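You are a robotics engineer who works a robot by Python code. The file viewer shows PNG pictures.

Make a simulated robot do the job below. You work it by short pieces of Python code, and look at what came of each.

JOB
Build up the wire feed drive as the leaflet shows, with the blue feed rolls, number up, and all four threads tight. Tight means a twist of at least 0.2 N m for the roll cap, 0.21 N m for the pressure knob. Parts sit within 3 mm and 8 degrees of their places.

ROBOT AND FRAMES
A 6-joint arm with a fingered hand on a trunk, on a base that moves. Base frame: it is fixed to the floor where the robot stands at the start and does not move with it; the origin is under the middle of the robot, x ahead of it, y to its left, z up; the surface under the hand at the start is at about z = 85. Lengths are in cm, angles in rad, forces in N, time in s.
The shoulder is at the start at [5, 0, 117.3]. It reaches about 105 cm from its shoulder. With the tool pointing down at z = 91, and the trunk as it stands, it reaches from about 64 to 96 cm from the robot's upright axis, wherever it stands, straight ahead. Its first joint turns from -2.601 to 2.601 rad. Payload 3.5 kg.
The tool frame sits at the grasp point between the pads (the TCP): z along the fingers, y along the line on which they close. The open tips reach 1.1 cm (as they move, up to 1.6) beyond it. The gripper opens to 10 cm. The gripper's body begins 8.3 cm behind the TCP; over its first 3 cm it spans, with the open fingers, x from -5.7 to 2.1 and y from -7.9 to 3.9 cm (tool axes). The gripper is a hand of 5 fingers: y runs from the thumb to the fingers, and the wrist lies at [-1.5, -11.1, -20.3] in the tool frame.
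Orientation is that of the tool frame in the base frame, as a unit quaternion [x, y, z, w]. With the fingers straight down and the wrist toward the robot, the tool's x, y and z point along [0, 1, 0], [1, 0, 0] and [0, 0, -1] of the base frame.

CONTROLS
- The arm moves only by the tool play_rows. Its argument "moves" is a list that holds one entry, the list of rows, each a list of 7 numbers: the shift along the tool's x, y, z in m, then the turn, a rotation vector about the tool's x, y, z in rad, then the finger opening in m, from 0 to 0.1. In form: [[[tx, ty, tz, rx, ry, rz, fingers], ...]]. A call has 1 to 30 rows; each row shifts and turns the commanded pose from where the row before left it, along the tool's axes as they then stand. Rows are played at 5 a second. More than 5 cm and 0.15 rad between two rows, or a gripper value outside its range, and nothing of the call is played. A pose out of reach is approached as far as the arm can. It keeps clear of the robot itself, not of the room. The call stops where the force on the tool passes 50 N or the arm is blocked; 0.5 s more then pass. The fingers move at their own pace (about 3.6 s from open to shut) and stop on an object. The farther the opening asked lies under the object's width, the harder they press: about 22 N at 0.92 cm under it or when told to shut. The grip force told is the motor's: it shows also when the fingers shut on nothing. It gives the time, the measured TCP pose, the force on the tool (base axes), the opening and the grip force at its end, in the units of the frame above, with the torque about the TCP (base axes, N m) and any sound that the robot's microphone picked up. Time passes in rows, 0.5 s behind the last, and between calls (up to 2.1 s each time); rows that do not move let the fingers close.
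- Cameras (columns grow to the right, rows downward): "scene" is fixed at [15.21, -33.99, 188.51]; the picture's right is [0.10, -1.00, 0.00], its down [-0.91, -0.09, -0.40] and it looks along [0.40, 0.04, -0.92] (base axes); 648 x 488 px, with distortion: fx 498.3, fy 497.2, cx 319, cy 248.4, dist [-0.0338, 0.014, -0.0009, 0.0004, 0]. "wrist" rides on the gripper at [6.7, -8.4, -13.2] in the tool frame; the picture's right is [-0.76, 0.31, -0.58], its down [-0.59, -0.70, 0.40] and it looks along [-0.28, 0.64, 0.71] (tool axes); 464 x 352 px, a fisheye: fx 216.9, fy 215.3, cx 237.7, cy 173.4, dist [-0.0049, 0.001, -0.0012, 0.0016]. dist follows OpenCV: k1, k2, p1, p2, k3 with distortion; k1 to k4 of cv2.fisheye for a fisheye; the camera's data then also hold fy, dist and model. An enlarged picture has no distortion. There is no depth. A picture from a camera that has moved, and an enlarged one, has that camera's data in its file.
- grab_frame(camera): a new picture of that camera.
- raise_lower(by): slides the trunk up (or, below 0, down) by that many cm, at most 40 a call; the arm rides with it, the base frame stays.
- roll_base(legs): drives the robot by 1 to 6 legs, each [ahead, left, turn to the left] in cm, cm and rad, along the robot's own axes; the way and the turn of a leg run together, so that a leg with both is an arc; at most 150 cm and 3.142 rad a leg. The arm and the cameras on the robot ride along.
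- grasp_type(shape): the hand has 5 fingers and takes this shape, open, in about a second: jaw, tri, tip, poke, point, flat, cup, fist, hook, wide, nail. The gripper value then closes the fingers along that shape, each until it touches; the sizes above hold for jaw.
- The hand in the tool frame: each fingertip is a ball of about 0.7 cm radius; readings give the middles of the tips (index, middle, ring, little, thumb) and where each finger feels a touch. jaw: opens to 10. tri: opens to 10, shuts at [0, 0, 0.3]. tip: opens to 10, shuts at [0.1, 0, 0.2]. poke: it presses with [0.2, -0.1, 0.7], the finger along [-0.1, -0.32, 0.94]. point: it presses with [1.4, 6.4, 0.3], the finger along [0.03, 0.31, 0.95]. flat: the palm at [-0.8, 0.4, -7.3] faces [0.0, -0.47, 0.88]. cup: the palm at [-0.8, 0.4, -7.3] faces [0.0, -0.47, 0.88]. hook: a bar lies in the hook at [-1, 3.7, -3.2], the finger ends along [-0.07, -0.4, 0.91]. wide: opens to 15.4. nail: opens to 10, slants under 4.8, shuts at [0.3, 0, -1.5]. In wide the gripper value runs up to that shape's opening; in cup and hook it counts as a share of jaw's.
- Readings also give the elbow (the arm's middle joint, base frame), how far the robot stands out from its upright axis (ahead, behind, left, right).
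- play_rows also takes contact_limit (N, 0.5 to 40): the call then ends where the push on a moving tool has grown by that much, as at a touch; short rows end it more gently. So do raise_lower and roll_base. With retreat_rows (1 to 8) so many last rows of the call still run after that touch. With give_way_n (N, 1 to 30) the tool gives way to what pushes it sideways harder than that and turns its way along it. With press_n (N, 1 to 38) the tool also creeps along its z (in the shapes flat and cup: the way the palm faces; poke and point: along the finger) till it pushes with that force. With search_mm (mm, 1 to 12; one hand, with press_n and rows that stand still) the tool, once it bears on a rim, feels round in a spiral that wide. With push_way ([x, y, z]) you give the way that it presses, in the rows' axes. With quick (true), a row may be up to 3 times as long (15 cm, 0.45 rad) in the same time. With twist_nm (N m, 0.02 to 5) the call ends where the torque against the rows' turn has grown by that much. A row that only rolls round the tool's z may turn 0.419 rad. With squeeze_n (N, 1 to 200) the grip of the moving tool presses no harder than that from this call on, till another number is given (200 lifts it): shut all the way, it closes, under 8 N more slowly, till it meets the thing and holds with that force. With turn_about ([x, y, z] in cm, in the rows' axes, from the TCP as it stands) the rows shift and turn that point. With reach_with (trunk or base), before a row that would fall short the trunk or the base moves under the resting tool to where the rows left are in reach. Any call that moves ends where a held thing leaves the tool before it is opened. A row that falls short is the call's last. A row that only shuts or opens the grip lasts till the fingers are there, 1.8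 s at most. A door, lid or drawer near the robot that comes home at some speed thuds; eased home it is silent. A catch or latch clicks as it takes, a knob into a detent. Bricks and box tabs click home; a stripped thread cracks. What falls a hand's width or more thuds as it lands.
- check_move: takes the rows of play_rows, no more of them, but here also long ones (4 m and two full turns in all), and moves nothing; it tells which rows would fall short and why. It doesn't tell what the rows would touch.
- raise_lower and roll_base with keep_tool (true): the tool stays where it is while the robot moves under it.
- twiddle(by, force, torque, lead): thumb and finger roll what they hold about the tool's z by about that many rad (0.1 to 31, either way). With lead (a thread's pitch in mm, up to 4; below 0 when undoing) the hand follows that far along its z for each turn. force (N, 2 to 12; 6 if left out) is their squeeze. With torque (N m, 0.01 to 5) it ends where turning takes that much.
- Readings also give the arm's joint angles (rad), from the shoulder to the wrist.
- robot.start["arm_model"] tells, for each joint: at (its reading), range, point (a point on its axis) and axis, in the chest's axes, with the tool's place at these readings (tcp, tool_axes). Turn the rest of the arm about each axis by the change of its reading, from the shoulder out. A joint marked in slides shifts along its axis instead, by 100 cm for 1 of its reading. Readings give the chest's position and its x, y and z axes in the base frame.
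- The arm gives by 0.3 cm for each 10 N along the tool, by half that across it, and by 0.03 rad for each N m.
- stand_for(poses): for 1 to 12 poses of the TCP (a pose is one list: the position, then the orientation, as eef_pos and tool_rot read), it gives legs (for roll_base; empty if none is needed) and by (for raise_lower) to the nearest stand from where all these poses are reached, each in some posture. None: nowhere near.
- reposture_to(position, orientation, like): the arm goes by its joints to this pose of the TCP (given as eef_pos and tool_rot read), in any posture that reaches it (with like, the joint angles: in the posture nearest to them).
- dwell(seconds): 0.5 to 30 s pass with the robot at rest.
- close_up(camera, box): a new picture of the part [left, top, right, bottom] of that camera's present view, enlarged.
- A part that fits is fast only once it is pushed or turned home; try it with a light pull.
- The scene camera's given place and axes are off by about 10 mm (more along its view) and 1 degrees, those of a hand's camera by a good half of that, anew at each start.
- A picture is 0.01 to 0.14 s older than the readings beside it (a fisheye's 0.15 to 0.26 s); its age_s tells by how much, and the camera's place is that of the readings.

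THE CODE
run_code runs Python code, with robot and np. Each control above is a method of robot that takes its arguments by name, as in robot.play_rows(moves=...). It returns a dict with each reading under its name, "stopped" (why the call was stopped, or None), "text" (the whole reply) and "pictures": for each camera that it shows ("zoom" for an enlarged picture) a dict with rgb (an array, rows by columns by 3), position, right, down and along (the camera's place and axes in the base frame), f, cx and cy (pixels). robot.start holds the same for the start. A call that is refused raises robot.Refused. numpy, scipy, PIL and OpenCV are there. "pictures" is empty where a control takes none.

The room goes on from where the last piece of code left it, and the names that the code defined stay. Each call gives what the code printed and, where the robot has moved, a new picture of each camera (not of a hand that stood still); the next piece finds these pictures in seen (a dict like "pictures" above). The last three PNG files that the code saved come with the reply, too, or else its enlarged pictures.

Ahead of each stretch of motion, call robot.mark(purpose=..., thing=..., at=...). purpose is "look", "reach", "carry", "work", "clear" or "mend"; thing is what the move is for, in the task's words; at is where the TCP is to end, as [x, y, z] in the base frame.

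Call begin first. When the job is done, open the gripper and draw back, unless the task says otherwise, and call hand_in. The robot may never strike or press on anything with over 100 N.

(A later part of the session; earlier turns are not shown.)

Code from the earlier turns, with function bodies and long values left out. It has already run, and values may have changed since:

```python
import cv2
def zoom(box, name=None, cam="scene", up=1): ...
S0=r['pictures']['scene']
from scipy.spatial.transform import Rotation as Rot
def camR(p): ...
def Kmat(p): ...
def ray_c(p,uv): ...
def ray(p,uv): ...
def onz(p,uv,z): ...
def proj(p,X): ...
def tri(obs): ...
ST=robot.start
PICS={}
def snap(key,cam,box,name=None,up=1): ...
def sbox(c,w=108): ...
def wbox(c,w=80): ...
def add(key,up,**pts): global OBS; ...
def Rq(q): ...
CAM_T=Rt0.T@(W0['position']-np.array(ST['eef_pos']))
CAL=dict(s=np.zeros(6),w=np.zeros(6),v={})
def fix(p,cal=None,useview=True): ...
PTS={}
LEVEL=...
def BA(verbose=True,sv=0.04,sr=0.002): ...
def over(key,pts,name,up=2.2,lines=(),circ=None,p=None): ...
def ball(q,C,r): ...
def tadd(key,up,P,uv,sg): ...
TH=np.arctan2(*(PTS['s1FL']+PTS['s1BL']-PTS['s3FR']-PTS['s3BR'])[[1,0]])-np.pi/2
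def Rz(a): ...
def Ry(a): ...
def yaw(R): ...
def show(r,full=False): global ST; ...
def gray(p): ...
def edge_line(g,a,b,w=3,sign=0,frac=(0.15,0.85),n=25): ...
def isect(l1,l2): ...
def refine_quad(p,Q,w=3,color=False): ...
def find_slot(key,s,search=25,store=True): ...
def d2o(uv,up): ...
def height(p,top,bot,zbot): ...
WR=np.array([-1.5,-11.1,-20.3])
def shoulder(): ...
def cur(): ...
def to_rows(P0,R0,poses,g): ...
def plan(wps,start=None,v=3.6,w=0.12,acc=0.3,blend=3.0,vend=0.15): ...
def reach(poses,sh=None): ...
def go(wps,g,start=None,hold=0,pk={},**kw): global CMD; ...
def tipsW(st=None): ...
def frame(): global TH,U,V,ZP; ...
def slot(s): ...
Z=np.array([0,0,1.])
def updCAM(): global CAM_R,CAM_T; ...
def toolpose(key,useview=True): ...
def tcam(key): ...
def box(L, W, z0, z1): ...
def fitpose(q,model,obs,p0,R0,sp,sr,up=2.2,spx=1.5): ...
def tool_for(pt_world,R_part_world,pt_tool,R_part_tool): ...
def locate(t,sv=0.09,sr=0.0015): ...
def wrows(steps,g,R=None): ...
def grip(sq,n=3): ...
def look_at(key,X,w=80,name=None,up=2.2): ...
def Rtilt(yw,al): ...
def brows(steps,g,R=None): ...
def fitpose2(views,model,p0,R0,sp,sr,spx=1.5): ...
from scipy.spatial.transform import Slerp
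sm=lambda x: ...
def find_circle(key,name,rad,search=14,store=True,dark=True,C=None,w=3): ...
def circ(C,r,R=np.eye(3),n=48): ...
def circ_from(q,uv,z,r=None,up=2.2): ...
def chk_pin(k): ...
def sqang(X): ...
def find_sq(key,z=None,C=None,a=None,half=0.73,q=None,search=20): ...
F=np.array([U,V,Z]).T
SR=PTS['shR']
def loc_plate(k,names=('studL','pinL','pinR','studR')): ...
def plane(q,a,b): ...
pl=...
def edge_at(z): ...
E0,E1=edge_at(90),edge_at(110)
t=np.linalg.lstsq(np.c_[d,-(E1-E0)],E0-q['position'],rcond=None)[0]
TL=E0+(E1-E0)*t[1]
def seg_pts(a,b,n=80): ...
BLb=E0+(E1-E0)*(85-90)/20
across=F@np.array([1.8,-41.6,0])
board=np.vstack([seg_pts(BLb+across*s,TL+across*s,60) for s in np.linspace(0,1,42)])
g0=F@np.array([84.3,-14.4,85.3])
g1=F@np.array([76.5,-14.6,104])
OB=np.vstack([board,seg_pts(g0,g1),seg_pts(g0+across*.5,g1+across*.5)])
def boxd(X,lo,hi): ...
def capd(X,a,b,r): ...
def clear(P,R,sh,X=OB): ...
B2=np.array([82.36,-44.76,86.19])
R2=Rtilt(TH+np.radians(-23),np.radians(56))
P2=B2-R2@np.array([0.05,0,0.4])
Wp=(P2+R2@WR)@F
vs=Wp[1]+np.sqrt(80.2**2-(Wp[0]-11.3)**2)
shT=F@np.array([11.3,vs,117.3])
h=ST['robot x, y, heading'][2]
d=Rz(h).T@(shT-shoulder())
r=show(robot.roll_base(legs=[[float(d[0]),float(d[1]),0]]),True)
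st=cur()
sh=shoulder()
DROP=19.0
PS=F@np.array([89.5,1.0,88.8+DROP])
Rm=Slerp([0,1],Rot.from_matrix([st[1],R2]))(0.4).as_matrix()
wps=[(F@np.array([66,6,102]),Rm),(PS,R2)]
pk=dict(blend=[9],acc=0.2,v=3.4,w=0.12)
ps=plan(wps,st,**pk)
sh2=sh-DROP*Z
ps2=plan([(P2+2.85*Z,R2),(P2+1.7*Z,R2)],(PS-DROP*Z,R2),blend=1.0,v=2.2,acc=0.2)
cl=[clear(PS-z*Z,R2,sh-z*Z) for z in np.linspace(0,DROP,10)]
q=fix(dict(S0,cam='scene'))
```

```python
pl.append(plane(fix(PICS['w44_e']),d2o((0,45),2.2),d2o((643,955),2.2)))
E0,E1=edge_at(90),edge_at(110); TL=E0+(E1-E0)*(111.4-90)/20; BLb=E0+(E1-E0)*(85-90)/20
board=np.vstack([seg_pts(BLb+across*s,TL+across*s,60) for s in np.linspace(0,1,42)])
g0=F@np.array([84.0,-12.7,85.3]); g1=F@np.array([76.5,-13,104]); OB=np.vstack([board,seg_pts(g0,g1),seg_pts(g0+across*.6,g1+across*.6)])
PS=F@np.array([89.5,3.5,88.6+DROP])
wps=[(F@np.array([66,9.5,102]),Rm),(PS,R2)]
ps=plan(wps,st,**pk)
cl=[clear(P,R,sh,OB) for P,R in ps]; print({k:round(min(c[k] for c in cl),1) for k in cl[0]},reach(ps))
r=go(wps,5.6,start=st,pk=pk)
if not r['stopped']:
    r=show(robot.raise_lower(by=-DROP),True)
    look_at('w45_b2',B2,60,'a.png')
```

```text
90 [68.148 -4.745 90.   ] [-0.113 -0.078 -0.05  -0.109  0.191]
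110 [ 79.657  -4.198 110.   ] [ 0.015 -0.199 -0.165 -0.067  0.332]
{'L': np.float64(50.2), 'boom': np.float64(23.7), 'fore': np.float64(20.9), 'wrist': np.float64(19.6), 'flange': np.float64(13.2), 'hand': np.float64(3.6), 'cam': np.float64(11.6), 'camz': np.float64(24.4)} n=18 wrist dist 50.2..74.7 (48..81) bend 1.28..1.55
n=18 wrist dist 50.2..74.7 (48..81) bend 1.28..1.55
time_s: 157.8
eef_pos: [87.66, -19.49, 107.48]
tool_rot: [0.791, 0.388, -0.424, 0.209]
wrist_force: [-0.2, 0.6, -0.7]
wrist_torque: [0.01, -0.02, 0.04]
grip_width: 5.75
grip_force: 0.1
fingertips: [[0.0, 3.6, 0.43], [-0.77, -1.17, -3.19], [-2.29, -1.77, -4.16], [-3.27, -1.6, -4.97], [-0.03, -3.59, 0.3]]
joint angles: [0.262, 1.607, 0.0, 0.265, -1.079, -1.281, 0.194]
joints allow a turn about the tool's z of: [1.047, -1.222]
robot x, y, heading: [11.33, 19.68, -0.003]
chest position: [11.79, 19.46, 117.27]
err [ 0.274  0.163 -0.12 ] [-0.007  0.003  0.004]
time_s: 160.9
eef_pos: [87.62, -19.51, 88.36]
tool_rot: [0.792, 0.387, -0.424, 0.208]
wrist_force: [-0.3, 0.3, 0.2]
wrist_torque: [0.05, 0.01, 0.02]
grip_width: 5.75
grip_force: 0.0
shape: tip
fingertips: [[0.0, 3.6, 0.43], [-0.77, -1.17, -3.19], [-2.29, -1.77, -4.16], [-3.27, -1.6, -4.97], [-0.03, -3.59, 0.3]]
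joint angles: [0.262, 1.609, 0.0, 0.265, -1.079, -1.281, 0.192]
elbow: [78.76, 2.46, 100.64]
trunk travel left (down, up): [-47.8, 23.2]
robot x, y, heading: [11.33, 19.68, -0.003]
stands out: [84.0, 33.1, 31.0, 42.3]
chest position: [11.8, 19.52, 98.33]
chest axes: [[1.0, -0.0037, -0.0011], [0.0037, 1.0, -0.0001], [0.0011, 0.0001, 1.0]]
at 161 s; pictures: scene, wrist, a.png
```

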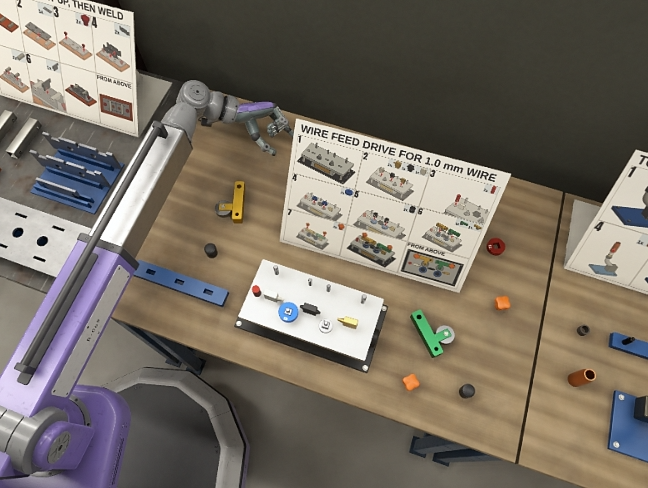

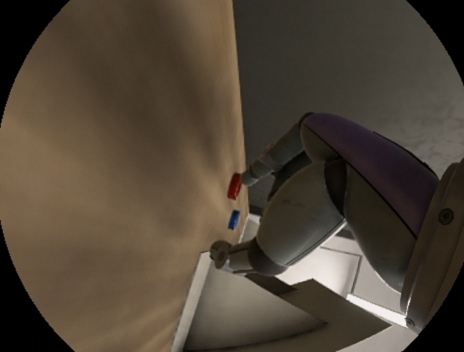

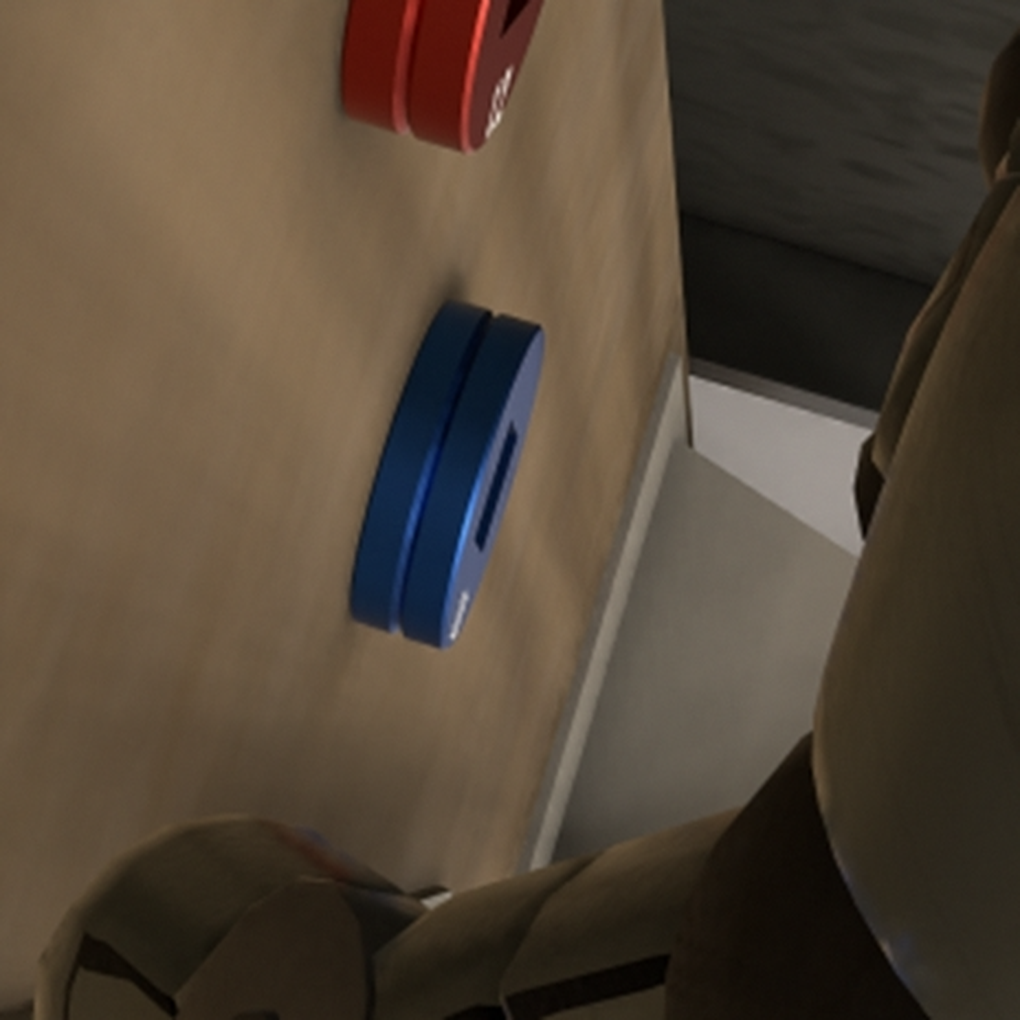

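```python
sh=shoulder(); st=((toolpose('w45_b2')[0]+cur()[0])/2,cur()[1])
print('B2 check',(proj(fix(PICS['w45_b2']),B2)+.5)*2.2-.5)
leftn=np.cross(Z,R2[:,1])
PH=P2+1.2*leftn+1.6*Z
wps=[(F@np.array([90.6,-15,88.5]),R2),(PH,R2)]; pk=dict(blend=3,v=2.2,acc=0.15,vend=0.1)
ps=plan(wps,st,**pk); cl=[clear(P,R,sh,OB) for P,R in ps]; print({k:round(min(c[k] for c in cl),1) for k in cl[0]},reach(ps),clear(P2,R2,sh,OB))
txt=robot.check_move(moves=[to_rows(*st,ps+[(P2,R2)],5.6)])['text']; print(txt)
if txt.startswith('every'):
    r=go(wps,5.6,start=st,pk=pk,hold=2)
    snap('w46_g','wrist',wbox((225,215),100),'a.png',2.2)
    snap('s46','scene',[190,90,350,210],'b.png',1.5)
```

```text
B2 check [506.412 481.42 ]
{'L': np.float64(74.5), 'boom': np.float64(2.4), 'fore': np.float64(3.1), 'wrist': np.float64(6.8), 'flange': np.float64(6.4), 'hand': np.float64(1.9), 'cam': np.float64(8.4), 'camz': np.float64(4.4)} n=18 wrist dist 74.5..80.4 (48..81) bend 1.01..1.28 {'L': np.float64(80.29249332223975), 'boom': np.float64(1.652849888738218), 'fore': np.float64(2.659461905793858), 'wrist': np.float64(7.0049889238081775), 'flange': np.float64(5.2589464564277435), 'hand': np.float64(4.8546572478951795), 'cam': np.float64(6.87074905866367), 'camz': np.float64(2.786043146326776)}
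every row is in reach
fingertips at the last pose, as now bent (base frame): [[85.1, -46.9, 85.7], [83.0, -42.1, 88.4], [82.5, -41.8, 90.1], [82.7, -41.8, 91.4], [79.6, -42.5, 85.8]]
n=20 wrist dist 74.5..80.4 (48..81) bend 1.01..1.28
time_s: 164.9
eef_pos: [83.35, -43.63, 87.53]
tool_rot: [0.795, 0.389, -0.419, 0.205]
wrist_force: [1.2, 0.2, 0.2]
mean force: [0.1, 0.18, 0.02]
wrist_torque: [0.0, -0.01, 0.01]
grip_width: 5.75
grip_force: 0.0
fingertips: [[0.0, 3.6, 0.43], [-0.77, -1.17, -3.19], [-2.29, -1.77, -4.16], [-3.27, -1.6, -4.97], [-0.03, -3.59, 0.3]]
joint angles: [0.569, 1.597, 0.0, 0.325, -0.99, -1.012, 0.031]
joints allow a turn about the tool's z of: [0.524, -0.349]
robot x, y, heading: [11.33, 19.68, -0.003]
chest position: [11.8, 19.3, 98.11]
err [ 0.066 -0.056 -0.02 ] [ 0.006 -0.004  0.001]
at 165 s; pictures: scene, wrist, a.png, b.png
```

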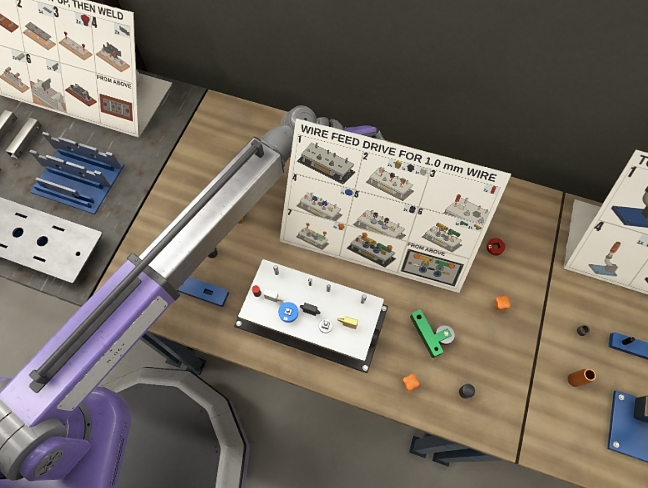

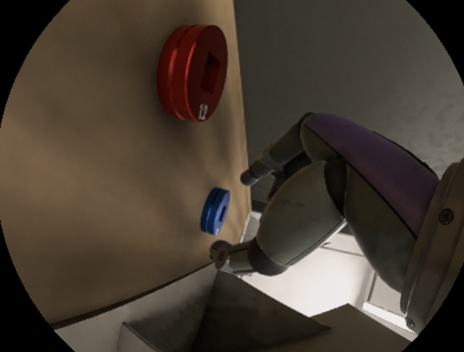

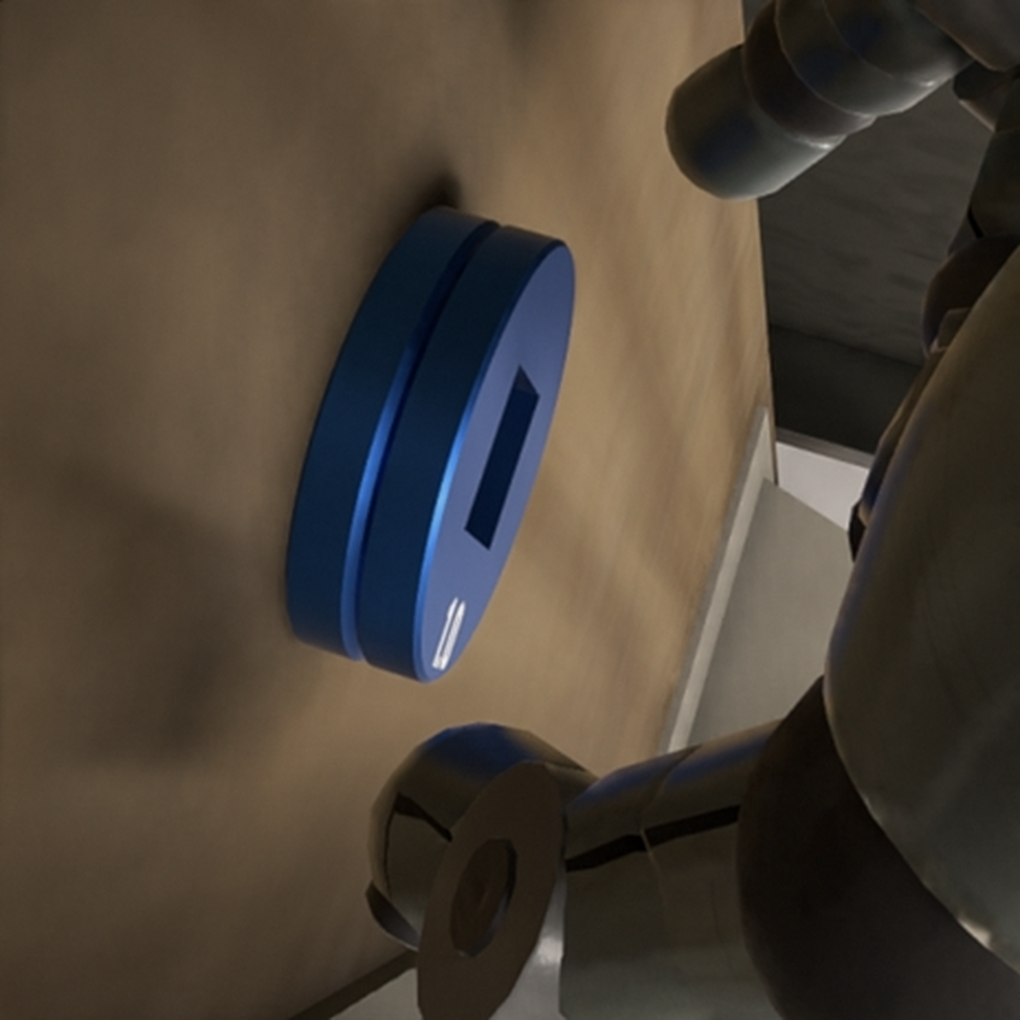

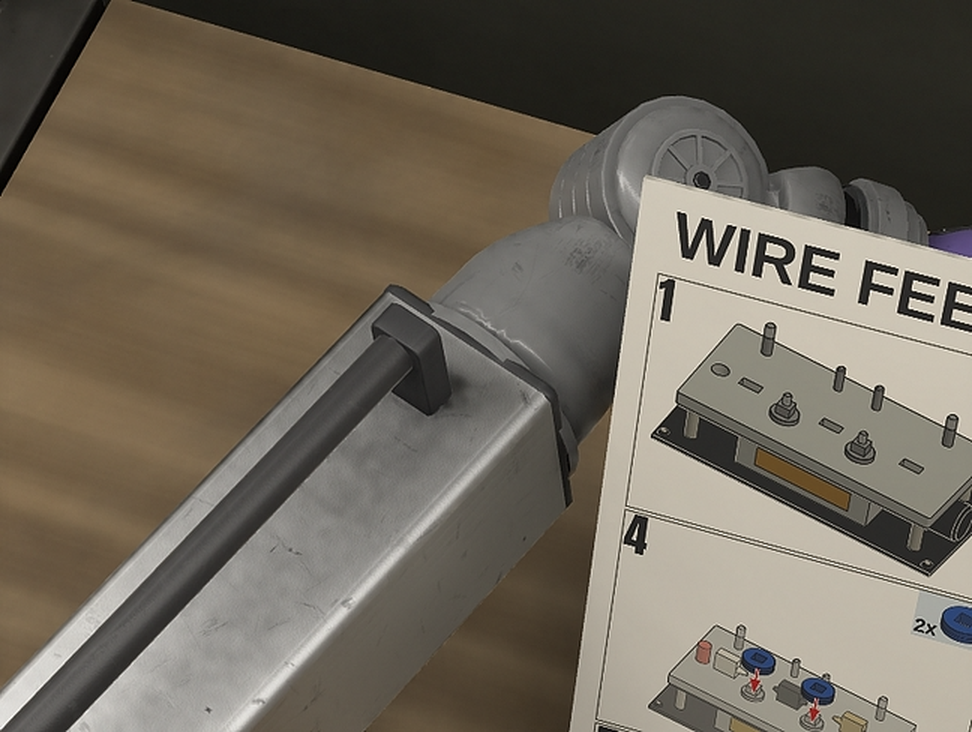

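```python
cn=['b2BL','b2BR','b2FR','b2FL']
for k in('w38_b2','w39_b2'):
    Q=find_sq(k,C=B2,a=-0.27,search=15); add(k,1,**dict(zip(cn,Q)))
add('w46_g',2.2,b2BL=(521,365),b2BR=(539,397),b2FR=(490,549),b2FL=(465,530))
add('w45_b2',2.2,b2BL=(510,421),b2BR=(518,432),b2FR=(483,553),b2FL=(474,543))
LEVEL[-1]+=cn
for n,x in zip(cn,onz(fix(PICS['w39_b2']),Q,86.19)): PTS[n]=x
BA(sv=0.09,verbose=False); frame(); updCAM(); F=np.array([U,V,Z]).T; print(CAL['w'],CAL['v'][ST['time_s']])
X=np.array([PTS[n] for n in cn]); B2=X.mean(0); print(B2,sqang(X))
P,R=toolpose('w46_g'); print(P,cur()[0],'roll from pinch centre (y,left,z)',(B2-P-R@[0.05,0,0.4])@np.array([R2[:,1],leftn,Z]).T)
over('w46_g',[],'a.png',lines=[circ(B2-0.05*Z,2.0),circ(B2-1.15*Z,2.0),X[[0,1,2,3,0]]])
over('w38_g',[],'b.png',lines=[circ(np.mean([PTS['b1'+c] for c in('BL','BR','FR','FL')],0)-z*Z,2.0) for z in(0.05,1.15)])
```

```text
w38_b2 square [65.7 -1.   2. ]
w39_b2 square [67.  1.  0.]
TH -14.914960868953628 ZP 91.5181167317803
CAM_T [  6.697  -8.499 -13.232] [0.099 0.084 0.091] 47
[-0.125  0.502  0.355 -0.002  0.004  0.007] [-0.06   0.06  -0.206 -0.     0.     0.   ]
[ 82.346 -44.83   86.221] (np.float64(-0.2662022362180378), array([1.448, 1.466, 1.464, 1.473]))
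[ 83.262 -43.615  87.567] [ 83.35 -43.63  87.53] roll from pinch centre (y,left,z) [ 0.024 -1.219 -1.079]
at 165 s; pictures: a.png, b.png
```

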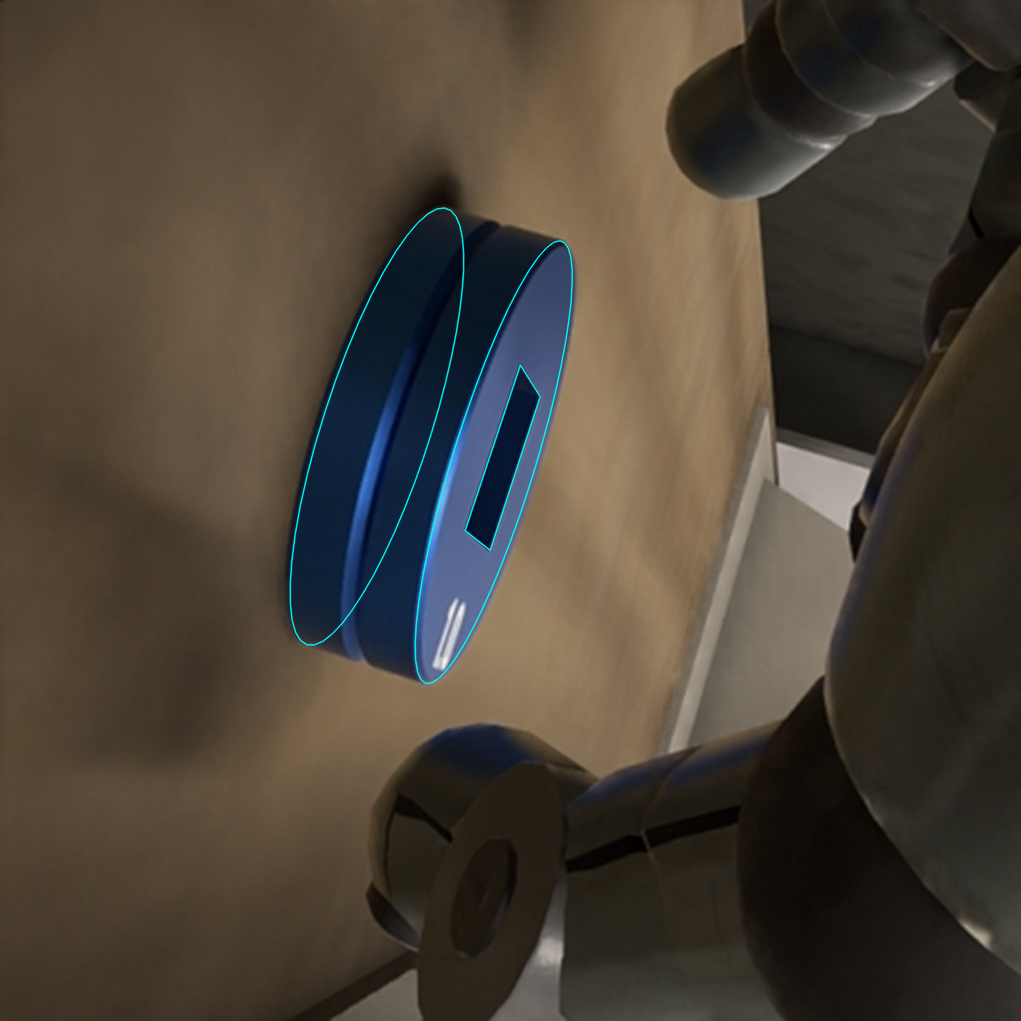

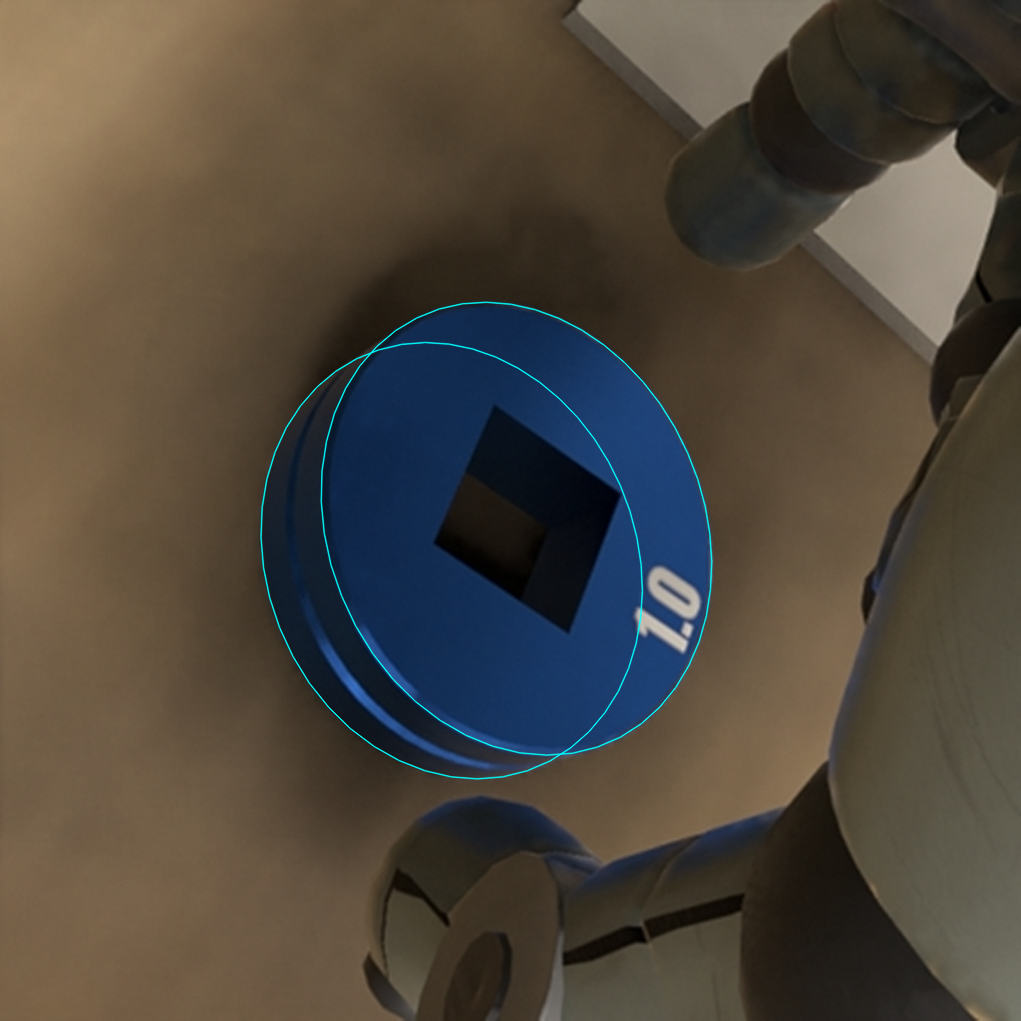

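```python
st=toolpose('w46_g'); T=B2-st[1]@np.array([0.03,0.03,0.37]); T[2]=86.25
r=go([(T,st[1])],5.6,start=st,pk=dict(v=0.6,acc=0.3))
r=show(robot.play_rows(moves=[brows([-0.1*Z]*2+[-0.08*Z]*4,5.6)],contact_limit=2))
snap('w47_g','wrist',wbox((232,210),100))
def loc_roll(key,names,C):
    p=PICS[key]; q=fix(p); Q=proj(q,[PTS[n] for n in names]); g=p['rgb'][...,2].astype(float)
    m=np.zeros(g.shape,np.uint8); cv2.fillPoly(m,[np.round(Q*16).astype(np.int32)],1,shift=4); ring=cv2.dilate(m,np.ones((5,5),np.uint8))-m
    yi,xi=np.nonzero(m); yr,xr=np.nonzero(ring)
    best=max((g[yr+dy,xr+dx].mean()-g[yi+dy,xi+dx].mean(),dx,dy) for dy in range(-18,19) for dx in range(-18,19)); print(best)
    add(key,1,**dict(zip(names,Q+best[1:]))); locate(p['t'])
loc_roll('w47_g',cn,B2)
P,R=toolpose('w47_g'); print(P,cur()[0],'roll from pinch centre (y,left,z)',(B2-P-R@[0.03,0,0.37])@np.array([R2[:,1],leftn,Z]).T)
over('w47_g',[],'a.png',lines=[circ(B2-0.05*Z,2.0),circ(B2-1.15*Z,2.0)])
```

```text
n=7 wrist dist 80.1..80.3 (48..81) bend 0.99..1.01
time_s: 167.2
eef_pos: [82.62, -44.59, 86.24]
tool_rot: [0.795, 0.389, -0.419, 0.205]
wrist_force: [0.2, -0.6, 0.7]
wrist_torque: [-0.01, -0.01, -0.04]
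grip_width: 5.75
grip_force: 0.1
fingertips: [[0.0, 3.6, 0.43], [-0.77, -1.17, -3.19], [-2.29, -1.77, -4.16], [-3.27, -1.6, -4.97], [-0.03, -3.59, 0.3]]
joint angles: [0.585, 1.583, 0.0, 0.323, -0.991, -0.991, 0.037]
joints allow a turn about the tool's z of: [0.524, -0.349]
robot x, y, heading: [11.33, 19.68, -0.003]
chest position: [11.8, 19.3, 98.11]
err [ 0.12  -0.006 -0.01 ] [ 0.001 -0.001 -0.   ]
time_s: 169.2
eef_pos: [82.53, -44.57, 85.9]
tool_rot: [0.795, 0.389, -0.419, 0.205]
wrist_force: [-0.3, -0.2, 2.1]
wrist_torque: [-0.02, -0.04, 0.02]
grip_width: 4.53
grip_force: 7.0
fingertips: [[0.02, 2.7, 0.39], [-0.87, -1.44, -3.72], [-2.33, -1.76, -4.54], [-3.26, -1.71, -5.33], [-0.09, -2.54, 0.19]]
touch: [[0.35, 2.67, 0.79], -, -, -, [0.07, -2.44, 0.68]]
joint angles: [0.586, 1.576, 0.0, 0.323, -0.995, -0.988, 0.042]
joints allow a turn about the tool's z of: [0.524, -0.349]
robot x, y, heading: [11.33, 19.68, -0.003]
chest position: [11.79, 19.31, 98.11]
stopped in row 6: the force on the tool changed by as much as was asked; the commanded pose now lies on the row's line, as far along as the tool got
(np.float64(92.982002897978), -1, -3)
view 169.2 [-0.046 -0.001  0.031 -0.    -0.    -0.   ] cost 0.2 4
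[ 82.421 -44.647  85.923] [ 82.53 -44.57  85.9 ] roll from pinch centre (y,left,z) [0.053 0.098 0.531]
at 169 s; pictures: scene, wrist, a.png
```

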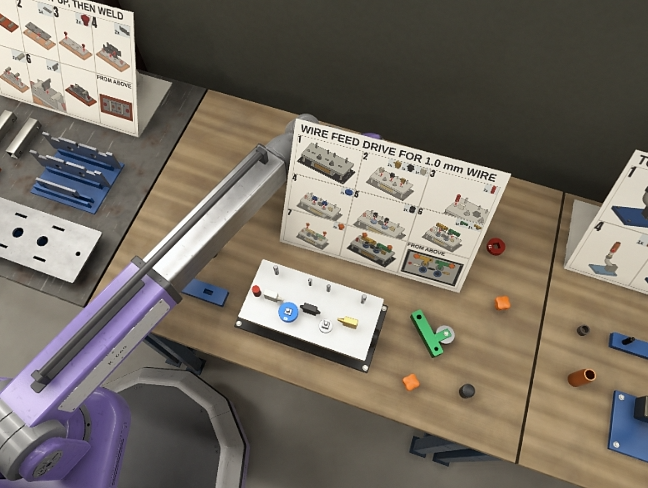

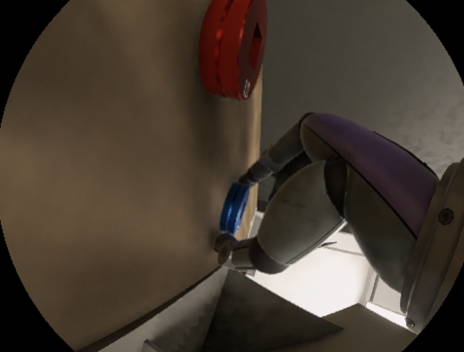

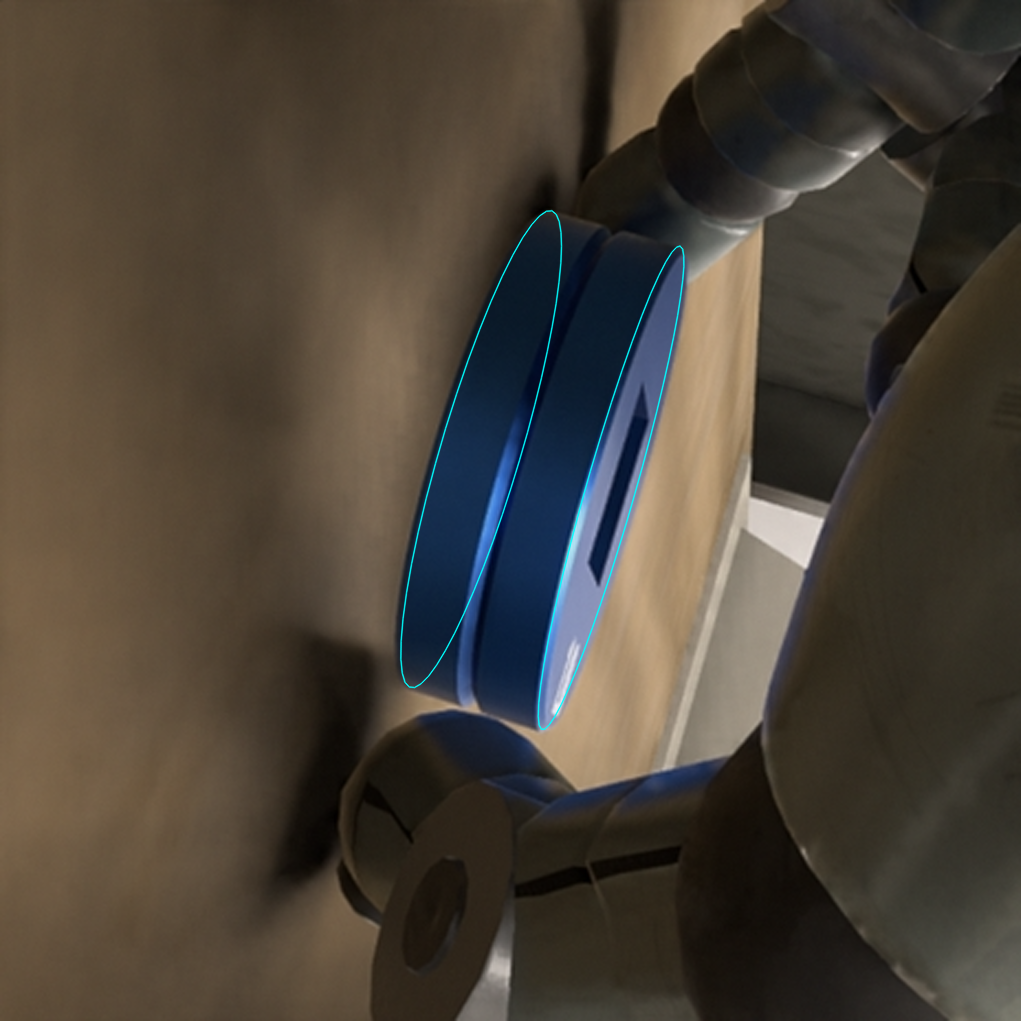

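```python
r=show(robot.play_rows(moves=[brows([0.06*Z,0*Z,0*Z],0)],squeeze_n=7))
snap('w48_g','wrist',wbox((232,210),100),'b.png',2.2)
robot.mark(purpose="carry",thing="second blue feed roll",at=[SR[0],SR[1],93.1])
r=show(robot.play_rows(moves=[brows([0.2*Z,0.35*Z+0.1*leftn,0.4*Z+0.3*leftn,0.3*Z+0.3*leftn],0)]))
snap('w49_g','wrist',wbox((232,210),100),'a.png',2.2)
```

```text
time_s: 170.3
eef_pos: [82.58, -44.51, 85.94]
tool_rot: [0.795, 0.389, -0.419, 0.205]
wrist_force: [-0.1, 0.6, -0.3]
mean force: [-0.14, 0.59, 0.61]
wrist_torque: [0.0, 0.0, 0.01]
grip_width: 3.54
grip_force: 3.3
fingertips: [[0.12, 2.61, 0.34], [-0.79, -1.52, -4.2], [-2.33, -1.82, -4.96], [-3.24, -1.69, -5.82], [-0.09, -2.53, 0.4]]
touch: [[0.06, 2.09, 0.41], -, -, -, [0.03, -1.93, 0.23]]
joint angles: [0.585, 1.578, 0.0, 0.323, -0.993, -0.99, 0.04]
joints allow a turn about the tool's z of: [0.524, -0.349]
robot x, y, heading: [11.33, 19.68, -0.003]
chest position: [11.8, 19.31, 98.11]
time_s: 171.6
eef_pos: [82.82, -44.06, 87.12]
tool_rot: [0.795, 0.389, -0.419, 0.205]
wrist_force: [0.2, -0.9, -0.1]
wrist_torque: [-0.02, -0.01, -0.02]
grip_width: 3.64
grip_force: 6.9
fingertips: [[0.12, 2.61, 0.34], [-0.84, -1.44, -4.33], [-2.37, -1.92, -4.96], [-3.24, -1.69, -5.82], [-0.09, -2.53, 0.4]]
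touch: [[0.08, 2.07, 0.4], -, -, -, [-0.03, -1.93, 0.2]]
joint angles: [0.578, 1.592, 0.0, 0.323, -0.99, -1.004, 0.031]
joints allow a turn about the tool's z of: [0.524, -0.349]
robot x, y, heading: [11.33, 19.68, -0.003]
chest position: [11.81, 19.29, 98.11]
at 172 s; pictures: scene, wrist, b.png, a.png
```

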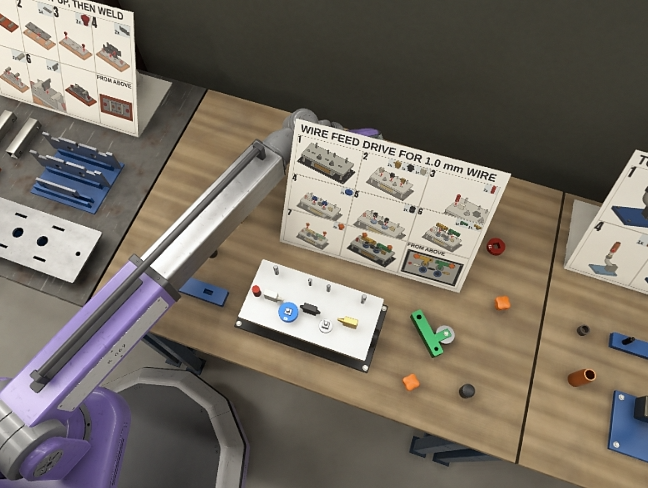

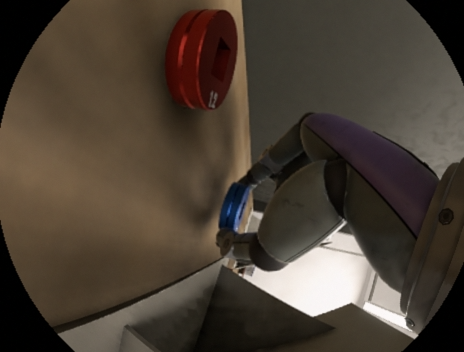

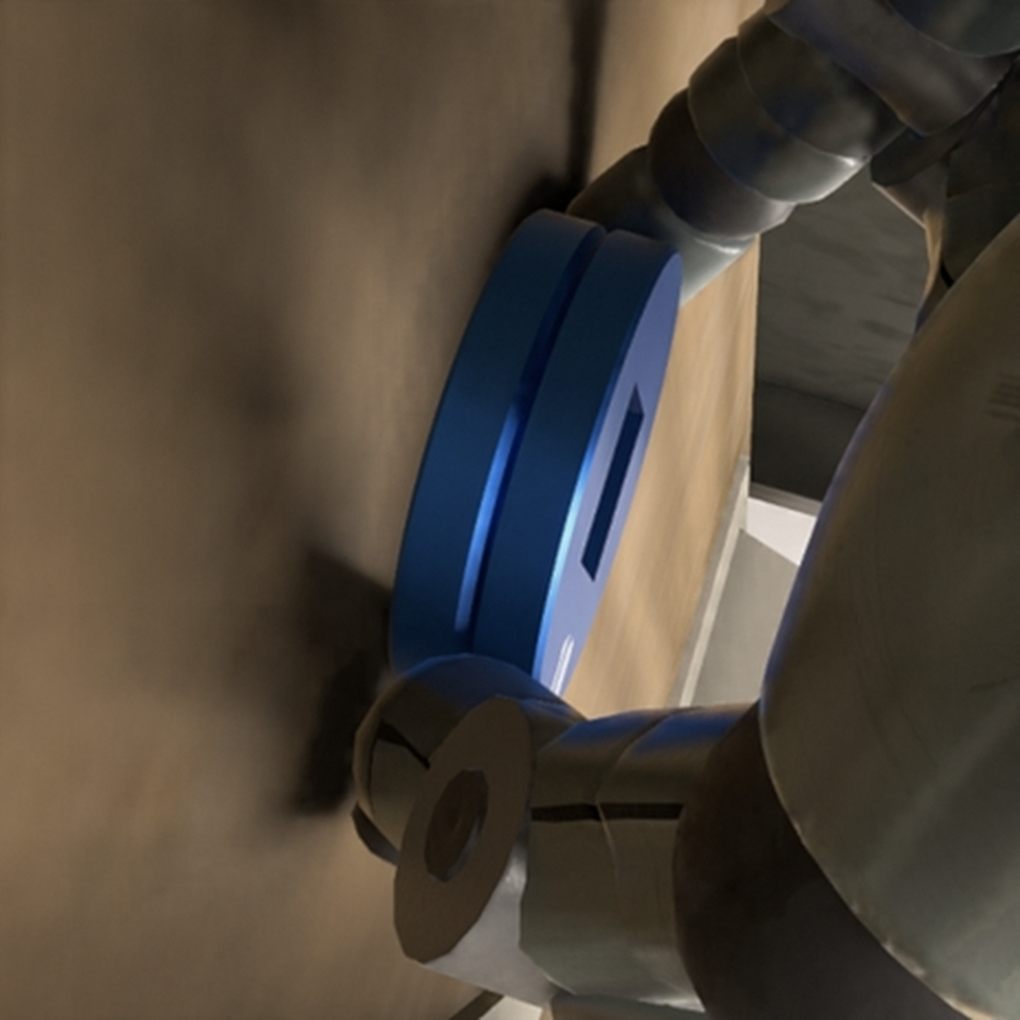

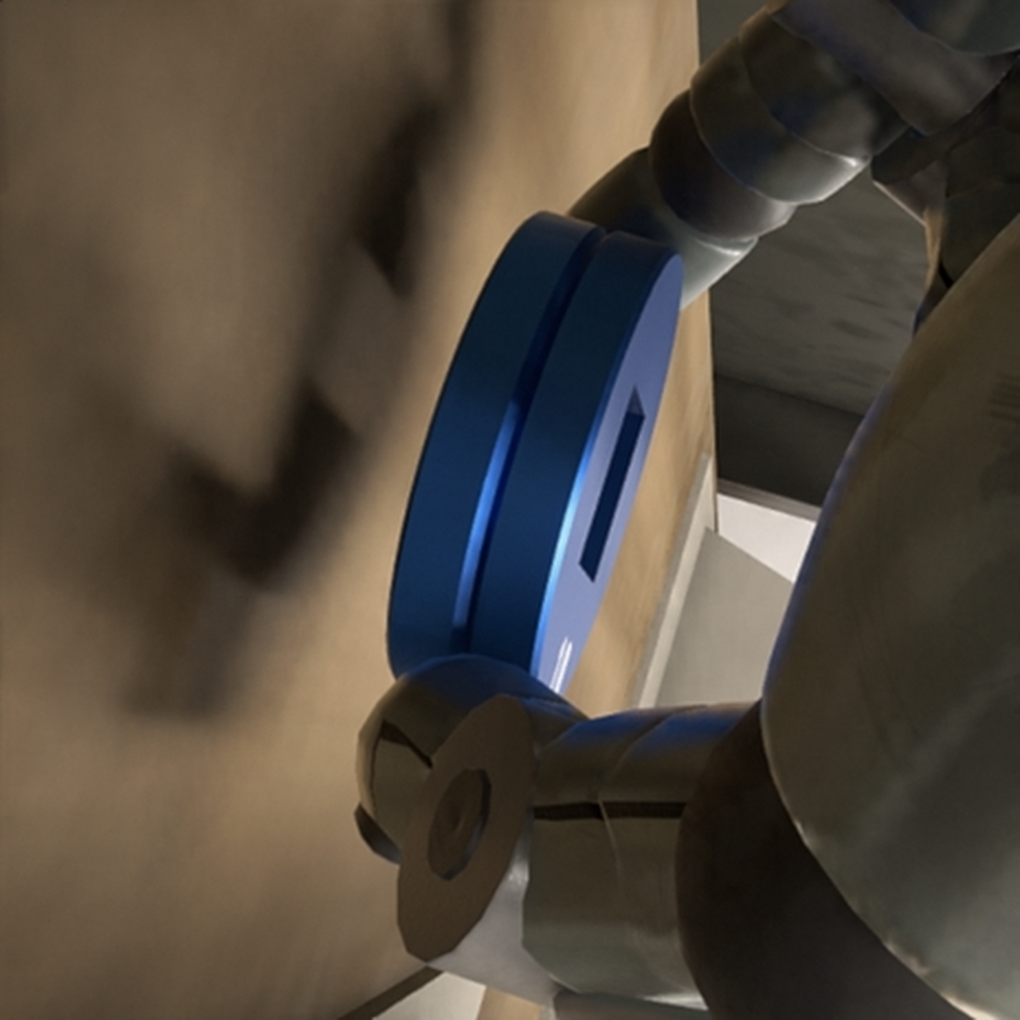

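```python
sh=shoulder(); st=((toolpose('w49_g')[0]+cur()[0])/2,cur()[1])
wps=[(F@np.array([90.6,-15,88.8]),R2),(F@np.array([89,5.5,89.5]),R2),(F@np.array([71.6,4.6,90.0]),R2)]; pk=dict(blend=[3,8],v=3.0,acc=0.15,vend=0.1)
ps=plan(wps,st,**pk); cl=[clear(P,R,sh,OB) for P,R in ps]; print({k:round(min(c[k] for c in cl),1) for k in cl[0]},reach(ps))
UP=9.5
shC=F@np.array([-11.8,-3,sh[2]+UP]); dd=shC-sh-UP*Z
cl=[clear(wps[-1][0]+UP*Z+dd*s,R2,sh+UP*Z+dd*s,OB) for s in np.linspace(0,1,15)]; mc={k:round(min(c[k] for c in cl),1) for k in cl[0]}; print(mc,(wps[-1][0]+dd)@F)
txt=robot.check_move(moves=[to_rows(*st,ps,0)])['text']; print(txt)
if txt.startswith('every') and mc['hand']>2:
    r=go(wps,0.0,start=st,pk=pk)
    if not r['stopped']:
        r=robot.raise_lower(by=UP); ST=r; print(r['eef_pos'],r['stopped'],r['grip_width'])
        if not r['stopped']:
            h=ST['robot x, y, heading'][2]; d=Rz(h).T@dd
            r=show(robot.roll_base(legs=[[float(d[0]),float(d[1]),0]]),True)
            print('shoulder',shoulder()@F,'tcp',cur()[0]@F)
    snap('w50_g','wrist',wbox((232,210),100),'a.png',2.2)
    snap('s50','scene',sbox((322,312),80),'b.png',1.7)
```

```text
{'L': np.float64(56.5), 'boom': np.float64(2.1), 'fore': np.float64(2.8), 'wrist': np.float64(6.5), 'flange': np.float64(5.9), 'hand': np.float64(2.0), 'cam': np.float64(8.0), 'camz': np.float64(4.2)} n=21 wrist dist 56.5..79.9 (48..81) bend 1.01..1.32
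{'L': np.float64(56.5), 'boom': np.float64(28.1), 'fore': np.float64(22.2), 'wrist': np.float64(20.9), 'flange': np.float64(10.8), 'hand': np.float64(1.5), 'cam': np.float64(16.7), 'camz': np.float64(16.3)} [ 48.478 -21.359  90.   ]
every row is in reach
fingertips at the last pose, as now bent (base frame): [[72.4, -15.7, 89.6], [71.3, -10.5, 93.0], [70.9, -10.4, 94.7], [71.1, -10.5, 95.8], [68.4, -12.6, 89.9]]
at 172 s; pictures: scene, wrist
```

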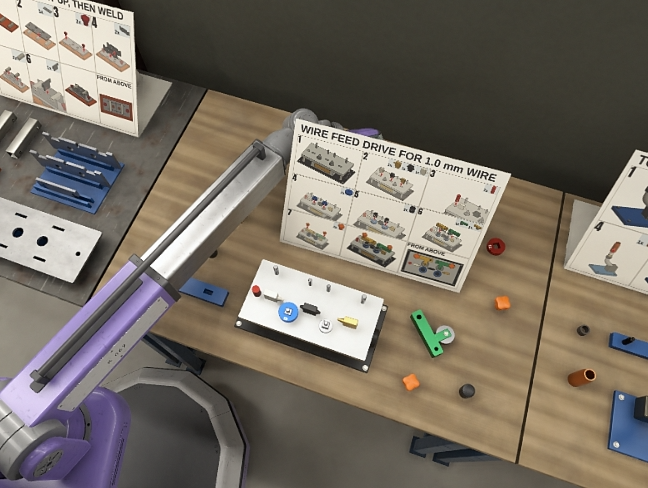

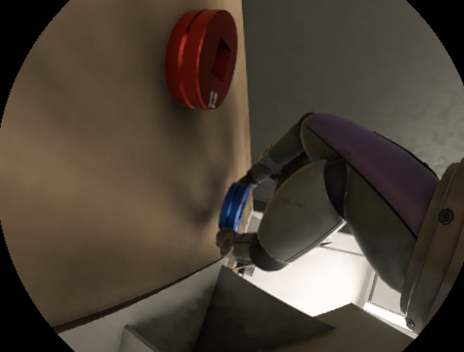

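```python
print(cur(), shoulder(), F.T@shoulder())
print({k:np.round(F.T@np.array(v),2) for k,v in PTS.items()})
r=robot.grab_frame(camera='scene')
from PIL import Image
Image.fromarray(r['pictures']['scene']['rgb']).resize((1296,976)).save('sc.png')
```

```text
(array([ 82.82, -44.06,  87.12]), array([[ 0.347,  0.79 , -0.506],
       [ 0.446, -0.614, -0.651],
       [-0.825, -0.   , -0.565]])) [16.85  19.271 98.104] [11.322 22.959 98.104]
{'boltBR': array([ 58.  , -31.91,  85.89]), 'boltFL': array([44.45, -3.6 , 85.89]), 'gBig': array([ 58.11, -39.5 ,  87.36]), 'gSm': array([ 52.67, -44.65,  87.36]), 'hole': array([50.46, -6.07, 91.52]), 'pinL': array([ 55.93, -15.75,  94.18]), 'pinR': array([ 55.94, -19.73,  94.18]), 's1BL': array([51.01, -8.24, 91.52]), 's1BR': array([ 51.01, -10.3 ,  91.52]), 's1FL': array([49.95, -8.25, 91.52]), 's1FR': array([ 49.95, -10.3 ,  91.52]), 's2BL': array([ 51.01, -16.73,  91.52]), 's2BR': array([ 51.01, -18.78,  91.52]), 's2FL': array([ 49.94, -16.73,  91.52]), 's2FR': array([ 49.94, -18.8 ,  91.52]), 's3BL': array([ 51.01, -25.23,  91.52]), 's3BR': array([ 51.01, -27.28,  91.52]), 's3FL': array([ 49.95, -25.22,  91.52]), 's3FR': array([ 49.94, -27.28,  91.52]), 'shL': array([ 48.48, -13.76,  94.39]), 'shR': array([ 48.48, -21.74,  94.39]), 'studL': array([55.92, -8.26, 94.97]), 'studR': array([ 55.95, -27.24,  94.97]), 'wBL': array([49.07, 13.55, 89.36]), 'wBR': array([49.09, 10.8 , 89.36]), 'wFL': array([47.85, 13.53, 89.36]), 'wFR': array([47.85, 10.82, 89.36]), 'yBig': array([74.92,  9.04, 87.36]), 'ySm': array([67.85,  6.57, 87.36]), 'l0': array([44.77, 17.51, 86.29]), 'l1': array([45.63, 14.88, 86.29]), 'l2': array([43.01, 14.05, 86.29]), 'l3': array([42.15, 16.65, 86.29]), 'pinTop': array([ 54.04, -53.99,  88.99]), 'r2BL': array([48.99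, 13.18, 86.67]), 'r2BR': array([48.99, 11.13, 86.67]), 'r2FL': array([47.93, 13.18, 86.67]), 'r2FR': array([47.95, 11.12, 86.67]), 'r3BL': array([49.01,  6.22, 86.67]), 'r3BR': array([49.01,  4.17, 86.67]), 'r3FL': array([47.94,  6.22, 86.67]), 'r3FR': array([47.94,  4.16, 86.67]), 'm0': array([43.99, 17.37, 86.17]), 'm1': array([44.92, 14.71, 86.17]), 'm2': array([42.28, 13.78, 86.17]), 'm3': array([41.38, 16.45, 86.17]), 'cap2': array([ 46.57, -52.79,  87.68]), 'b1BL': array([83.01,  2.5 , 86.22]), 'b1BR': array([83.23,  1.06, 86.22]), 'b1FL': array([81.56,  2.28, 86.22]), 'b1FR': array([81.78,  0.84, 86.22]), 'b2BL': array([ 91.85, -21.41,  86.22]), 'b2BR': array([ 91.84, -22.86,  86.22]), 'b2FR': array([ 90.38, -22.85,  86.22]), 'b2FL': array([ 90.37, -21.38,  86.22])}
at 172 s; pictures: sc.png
```

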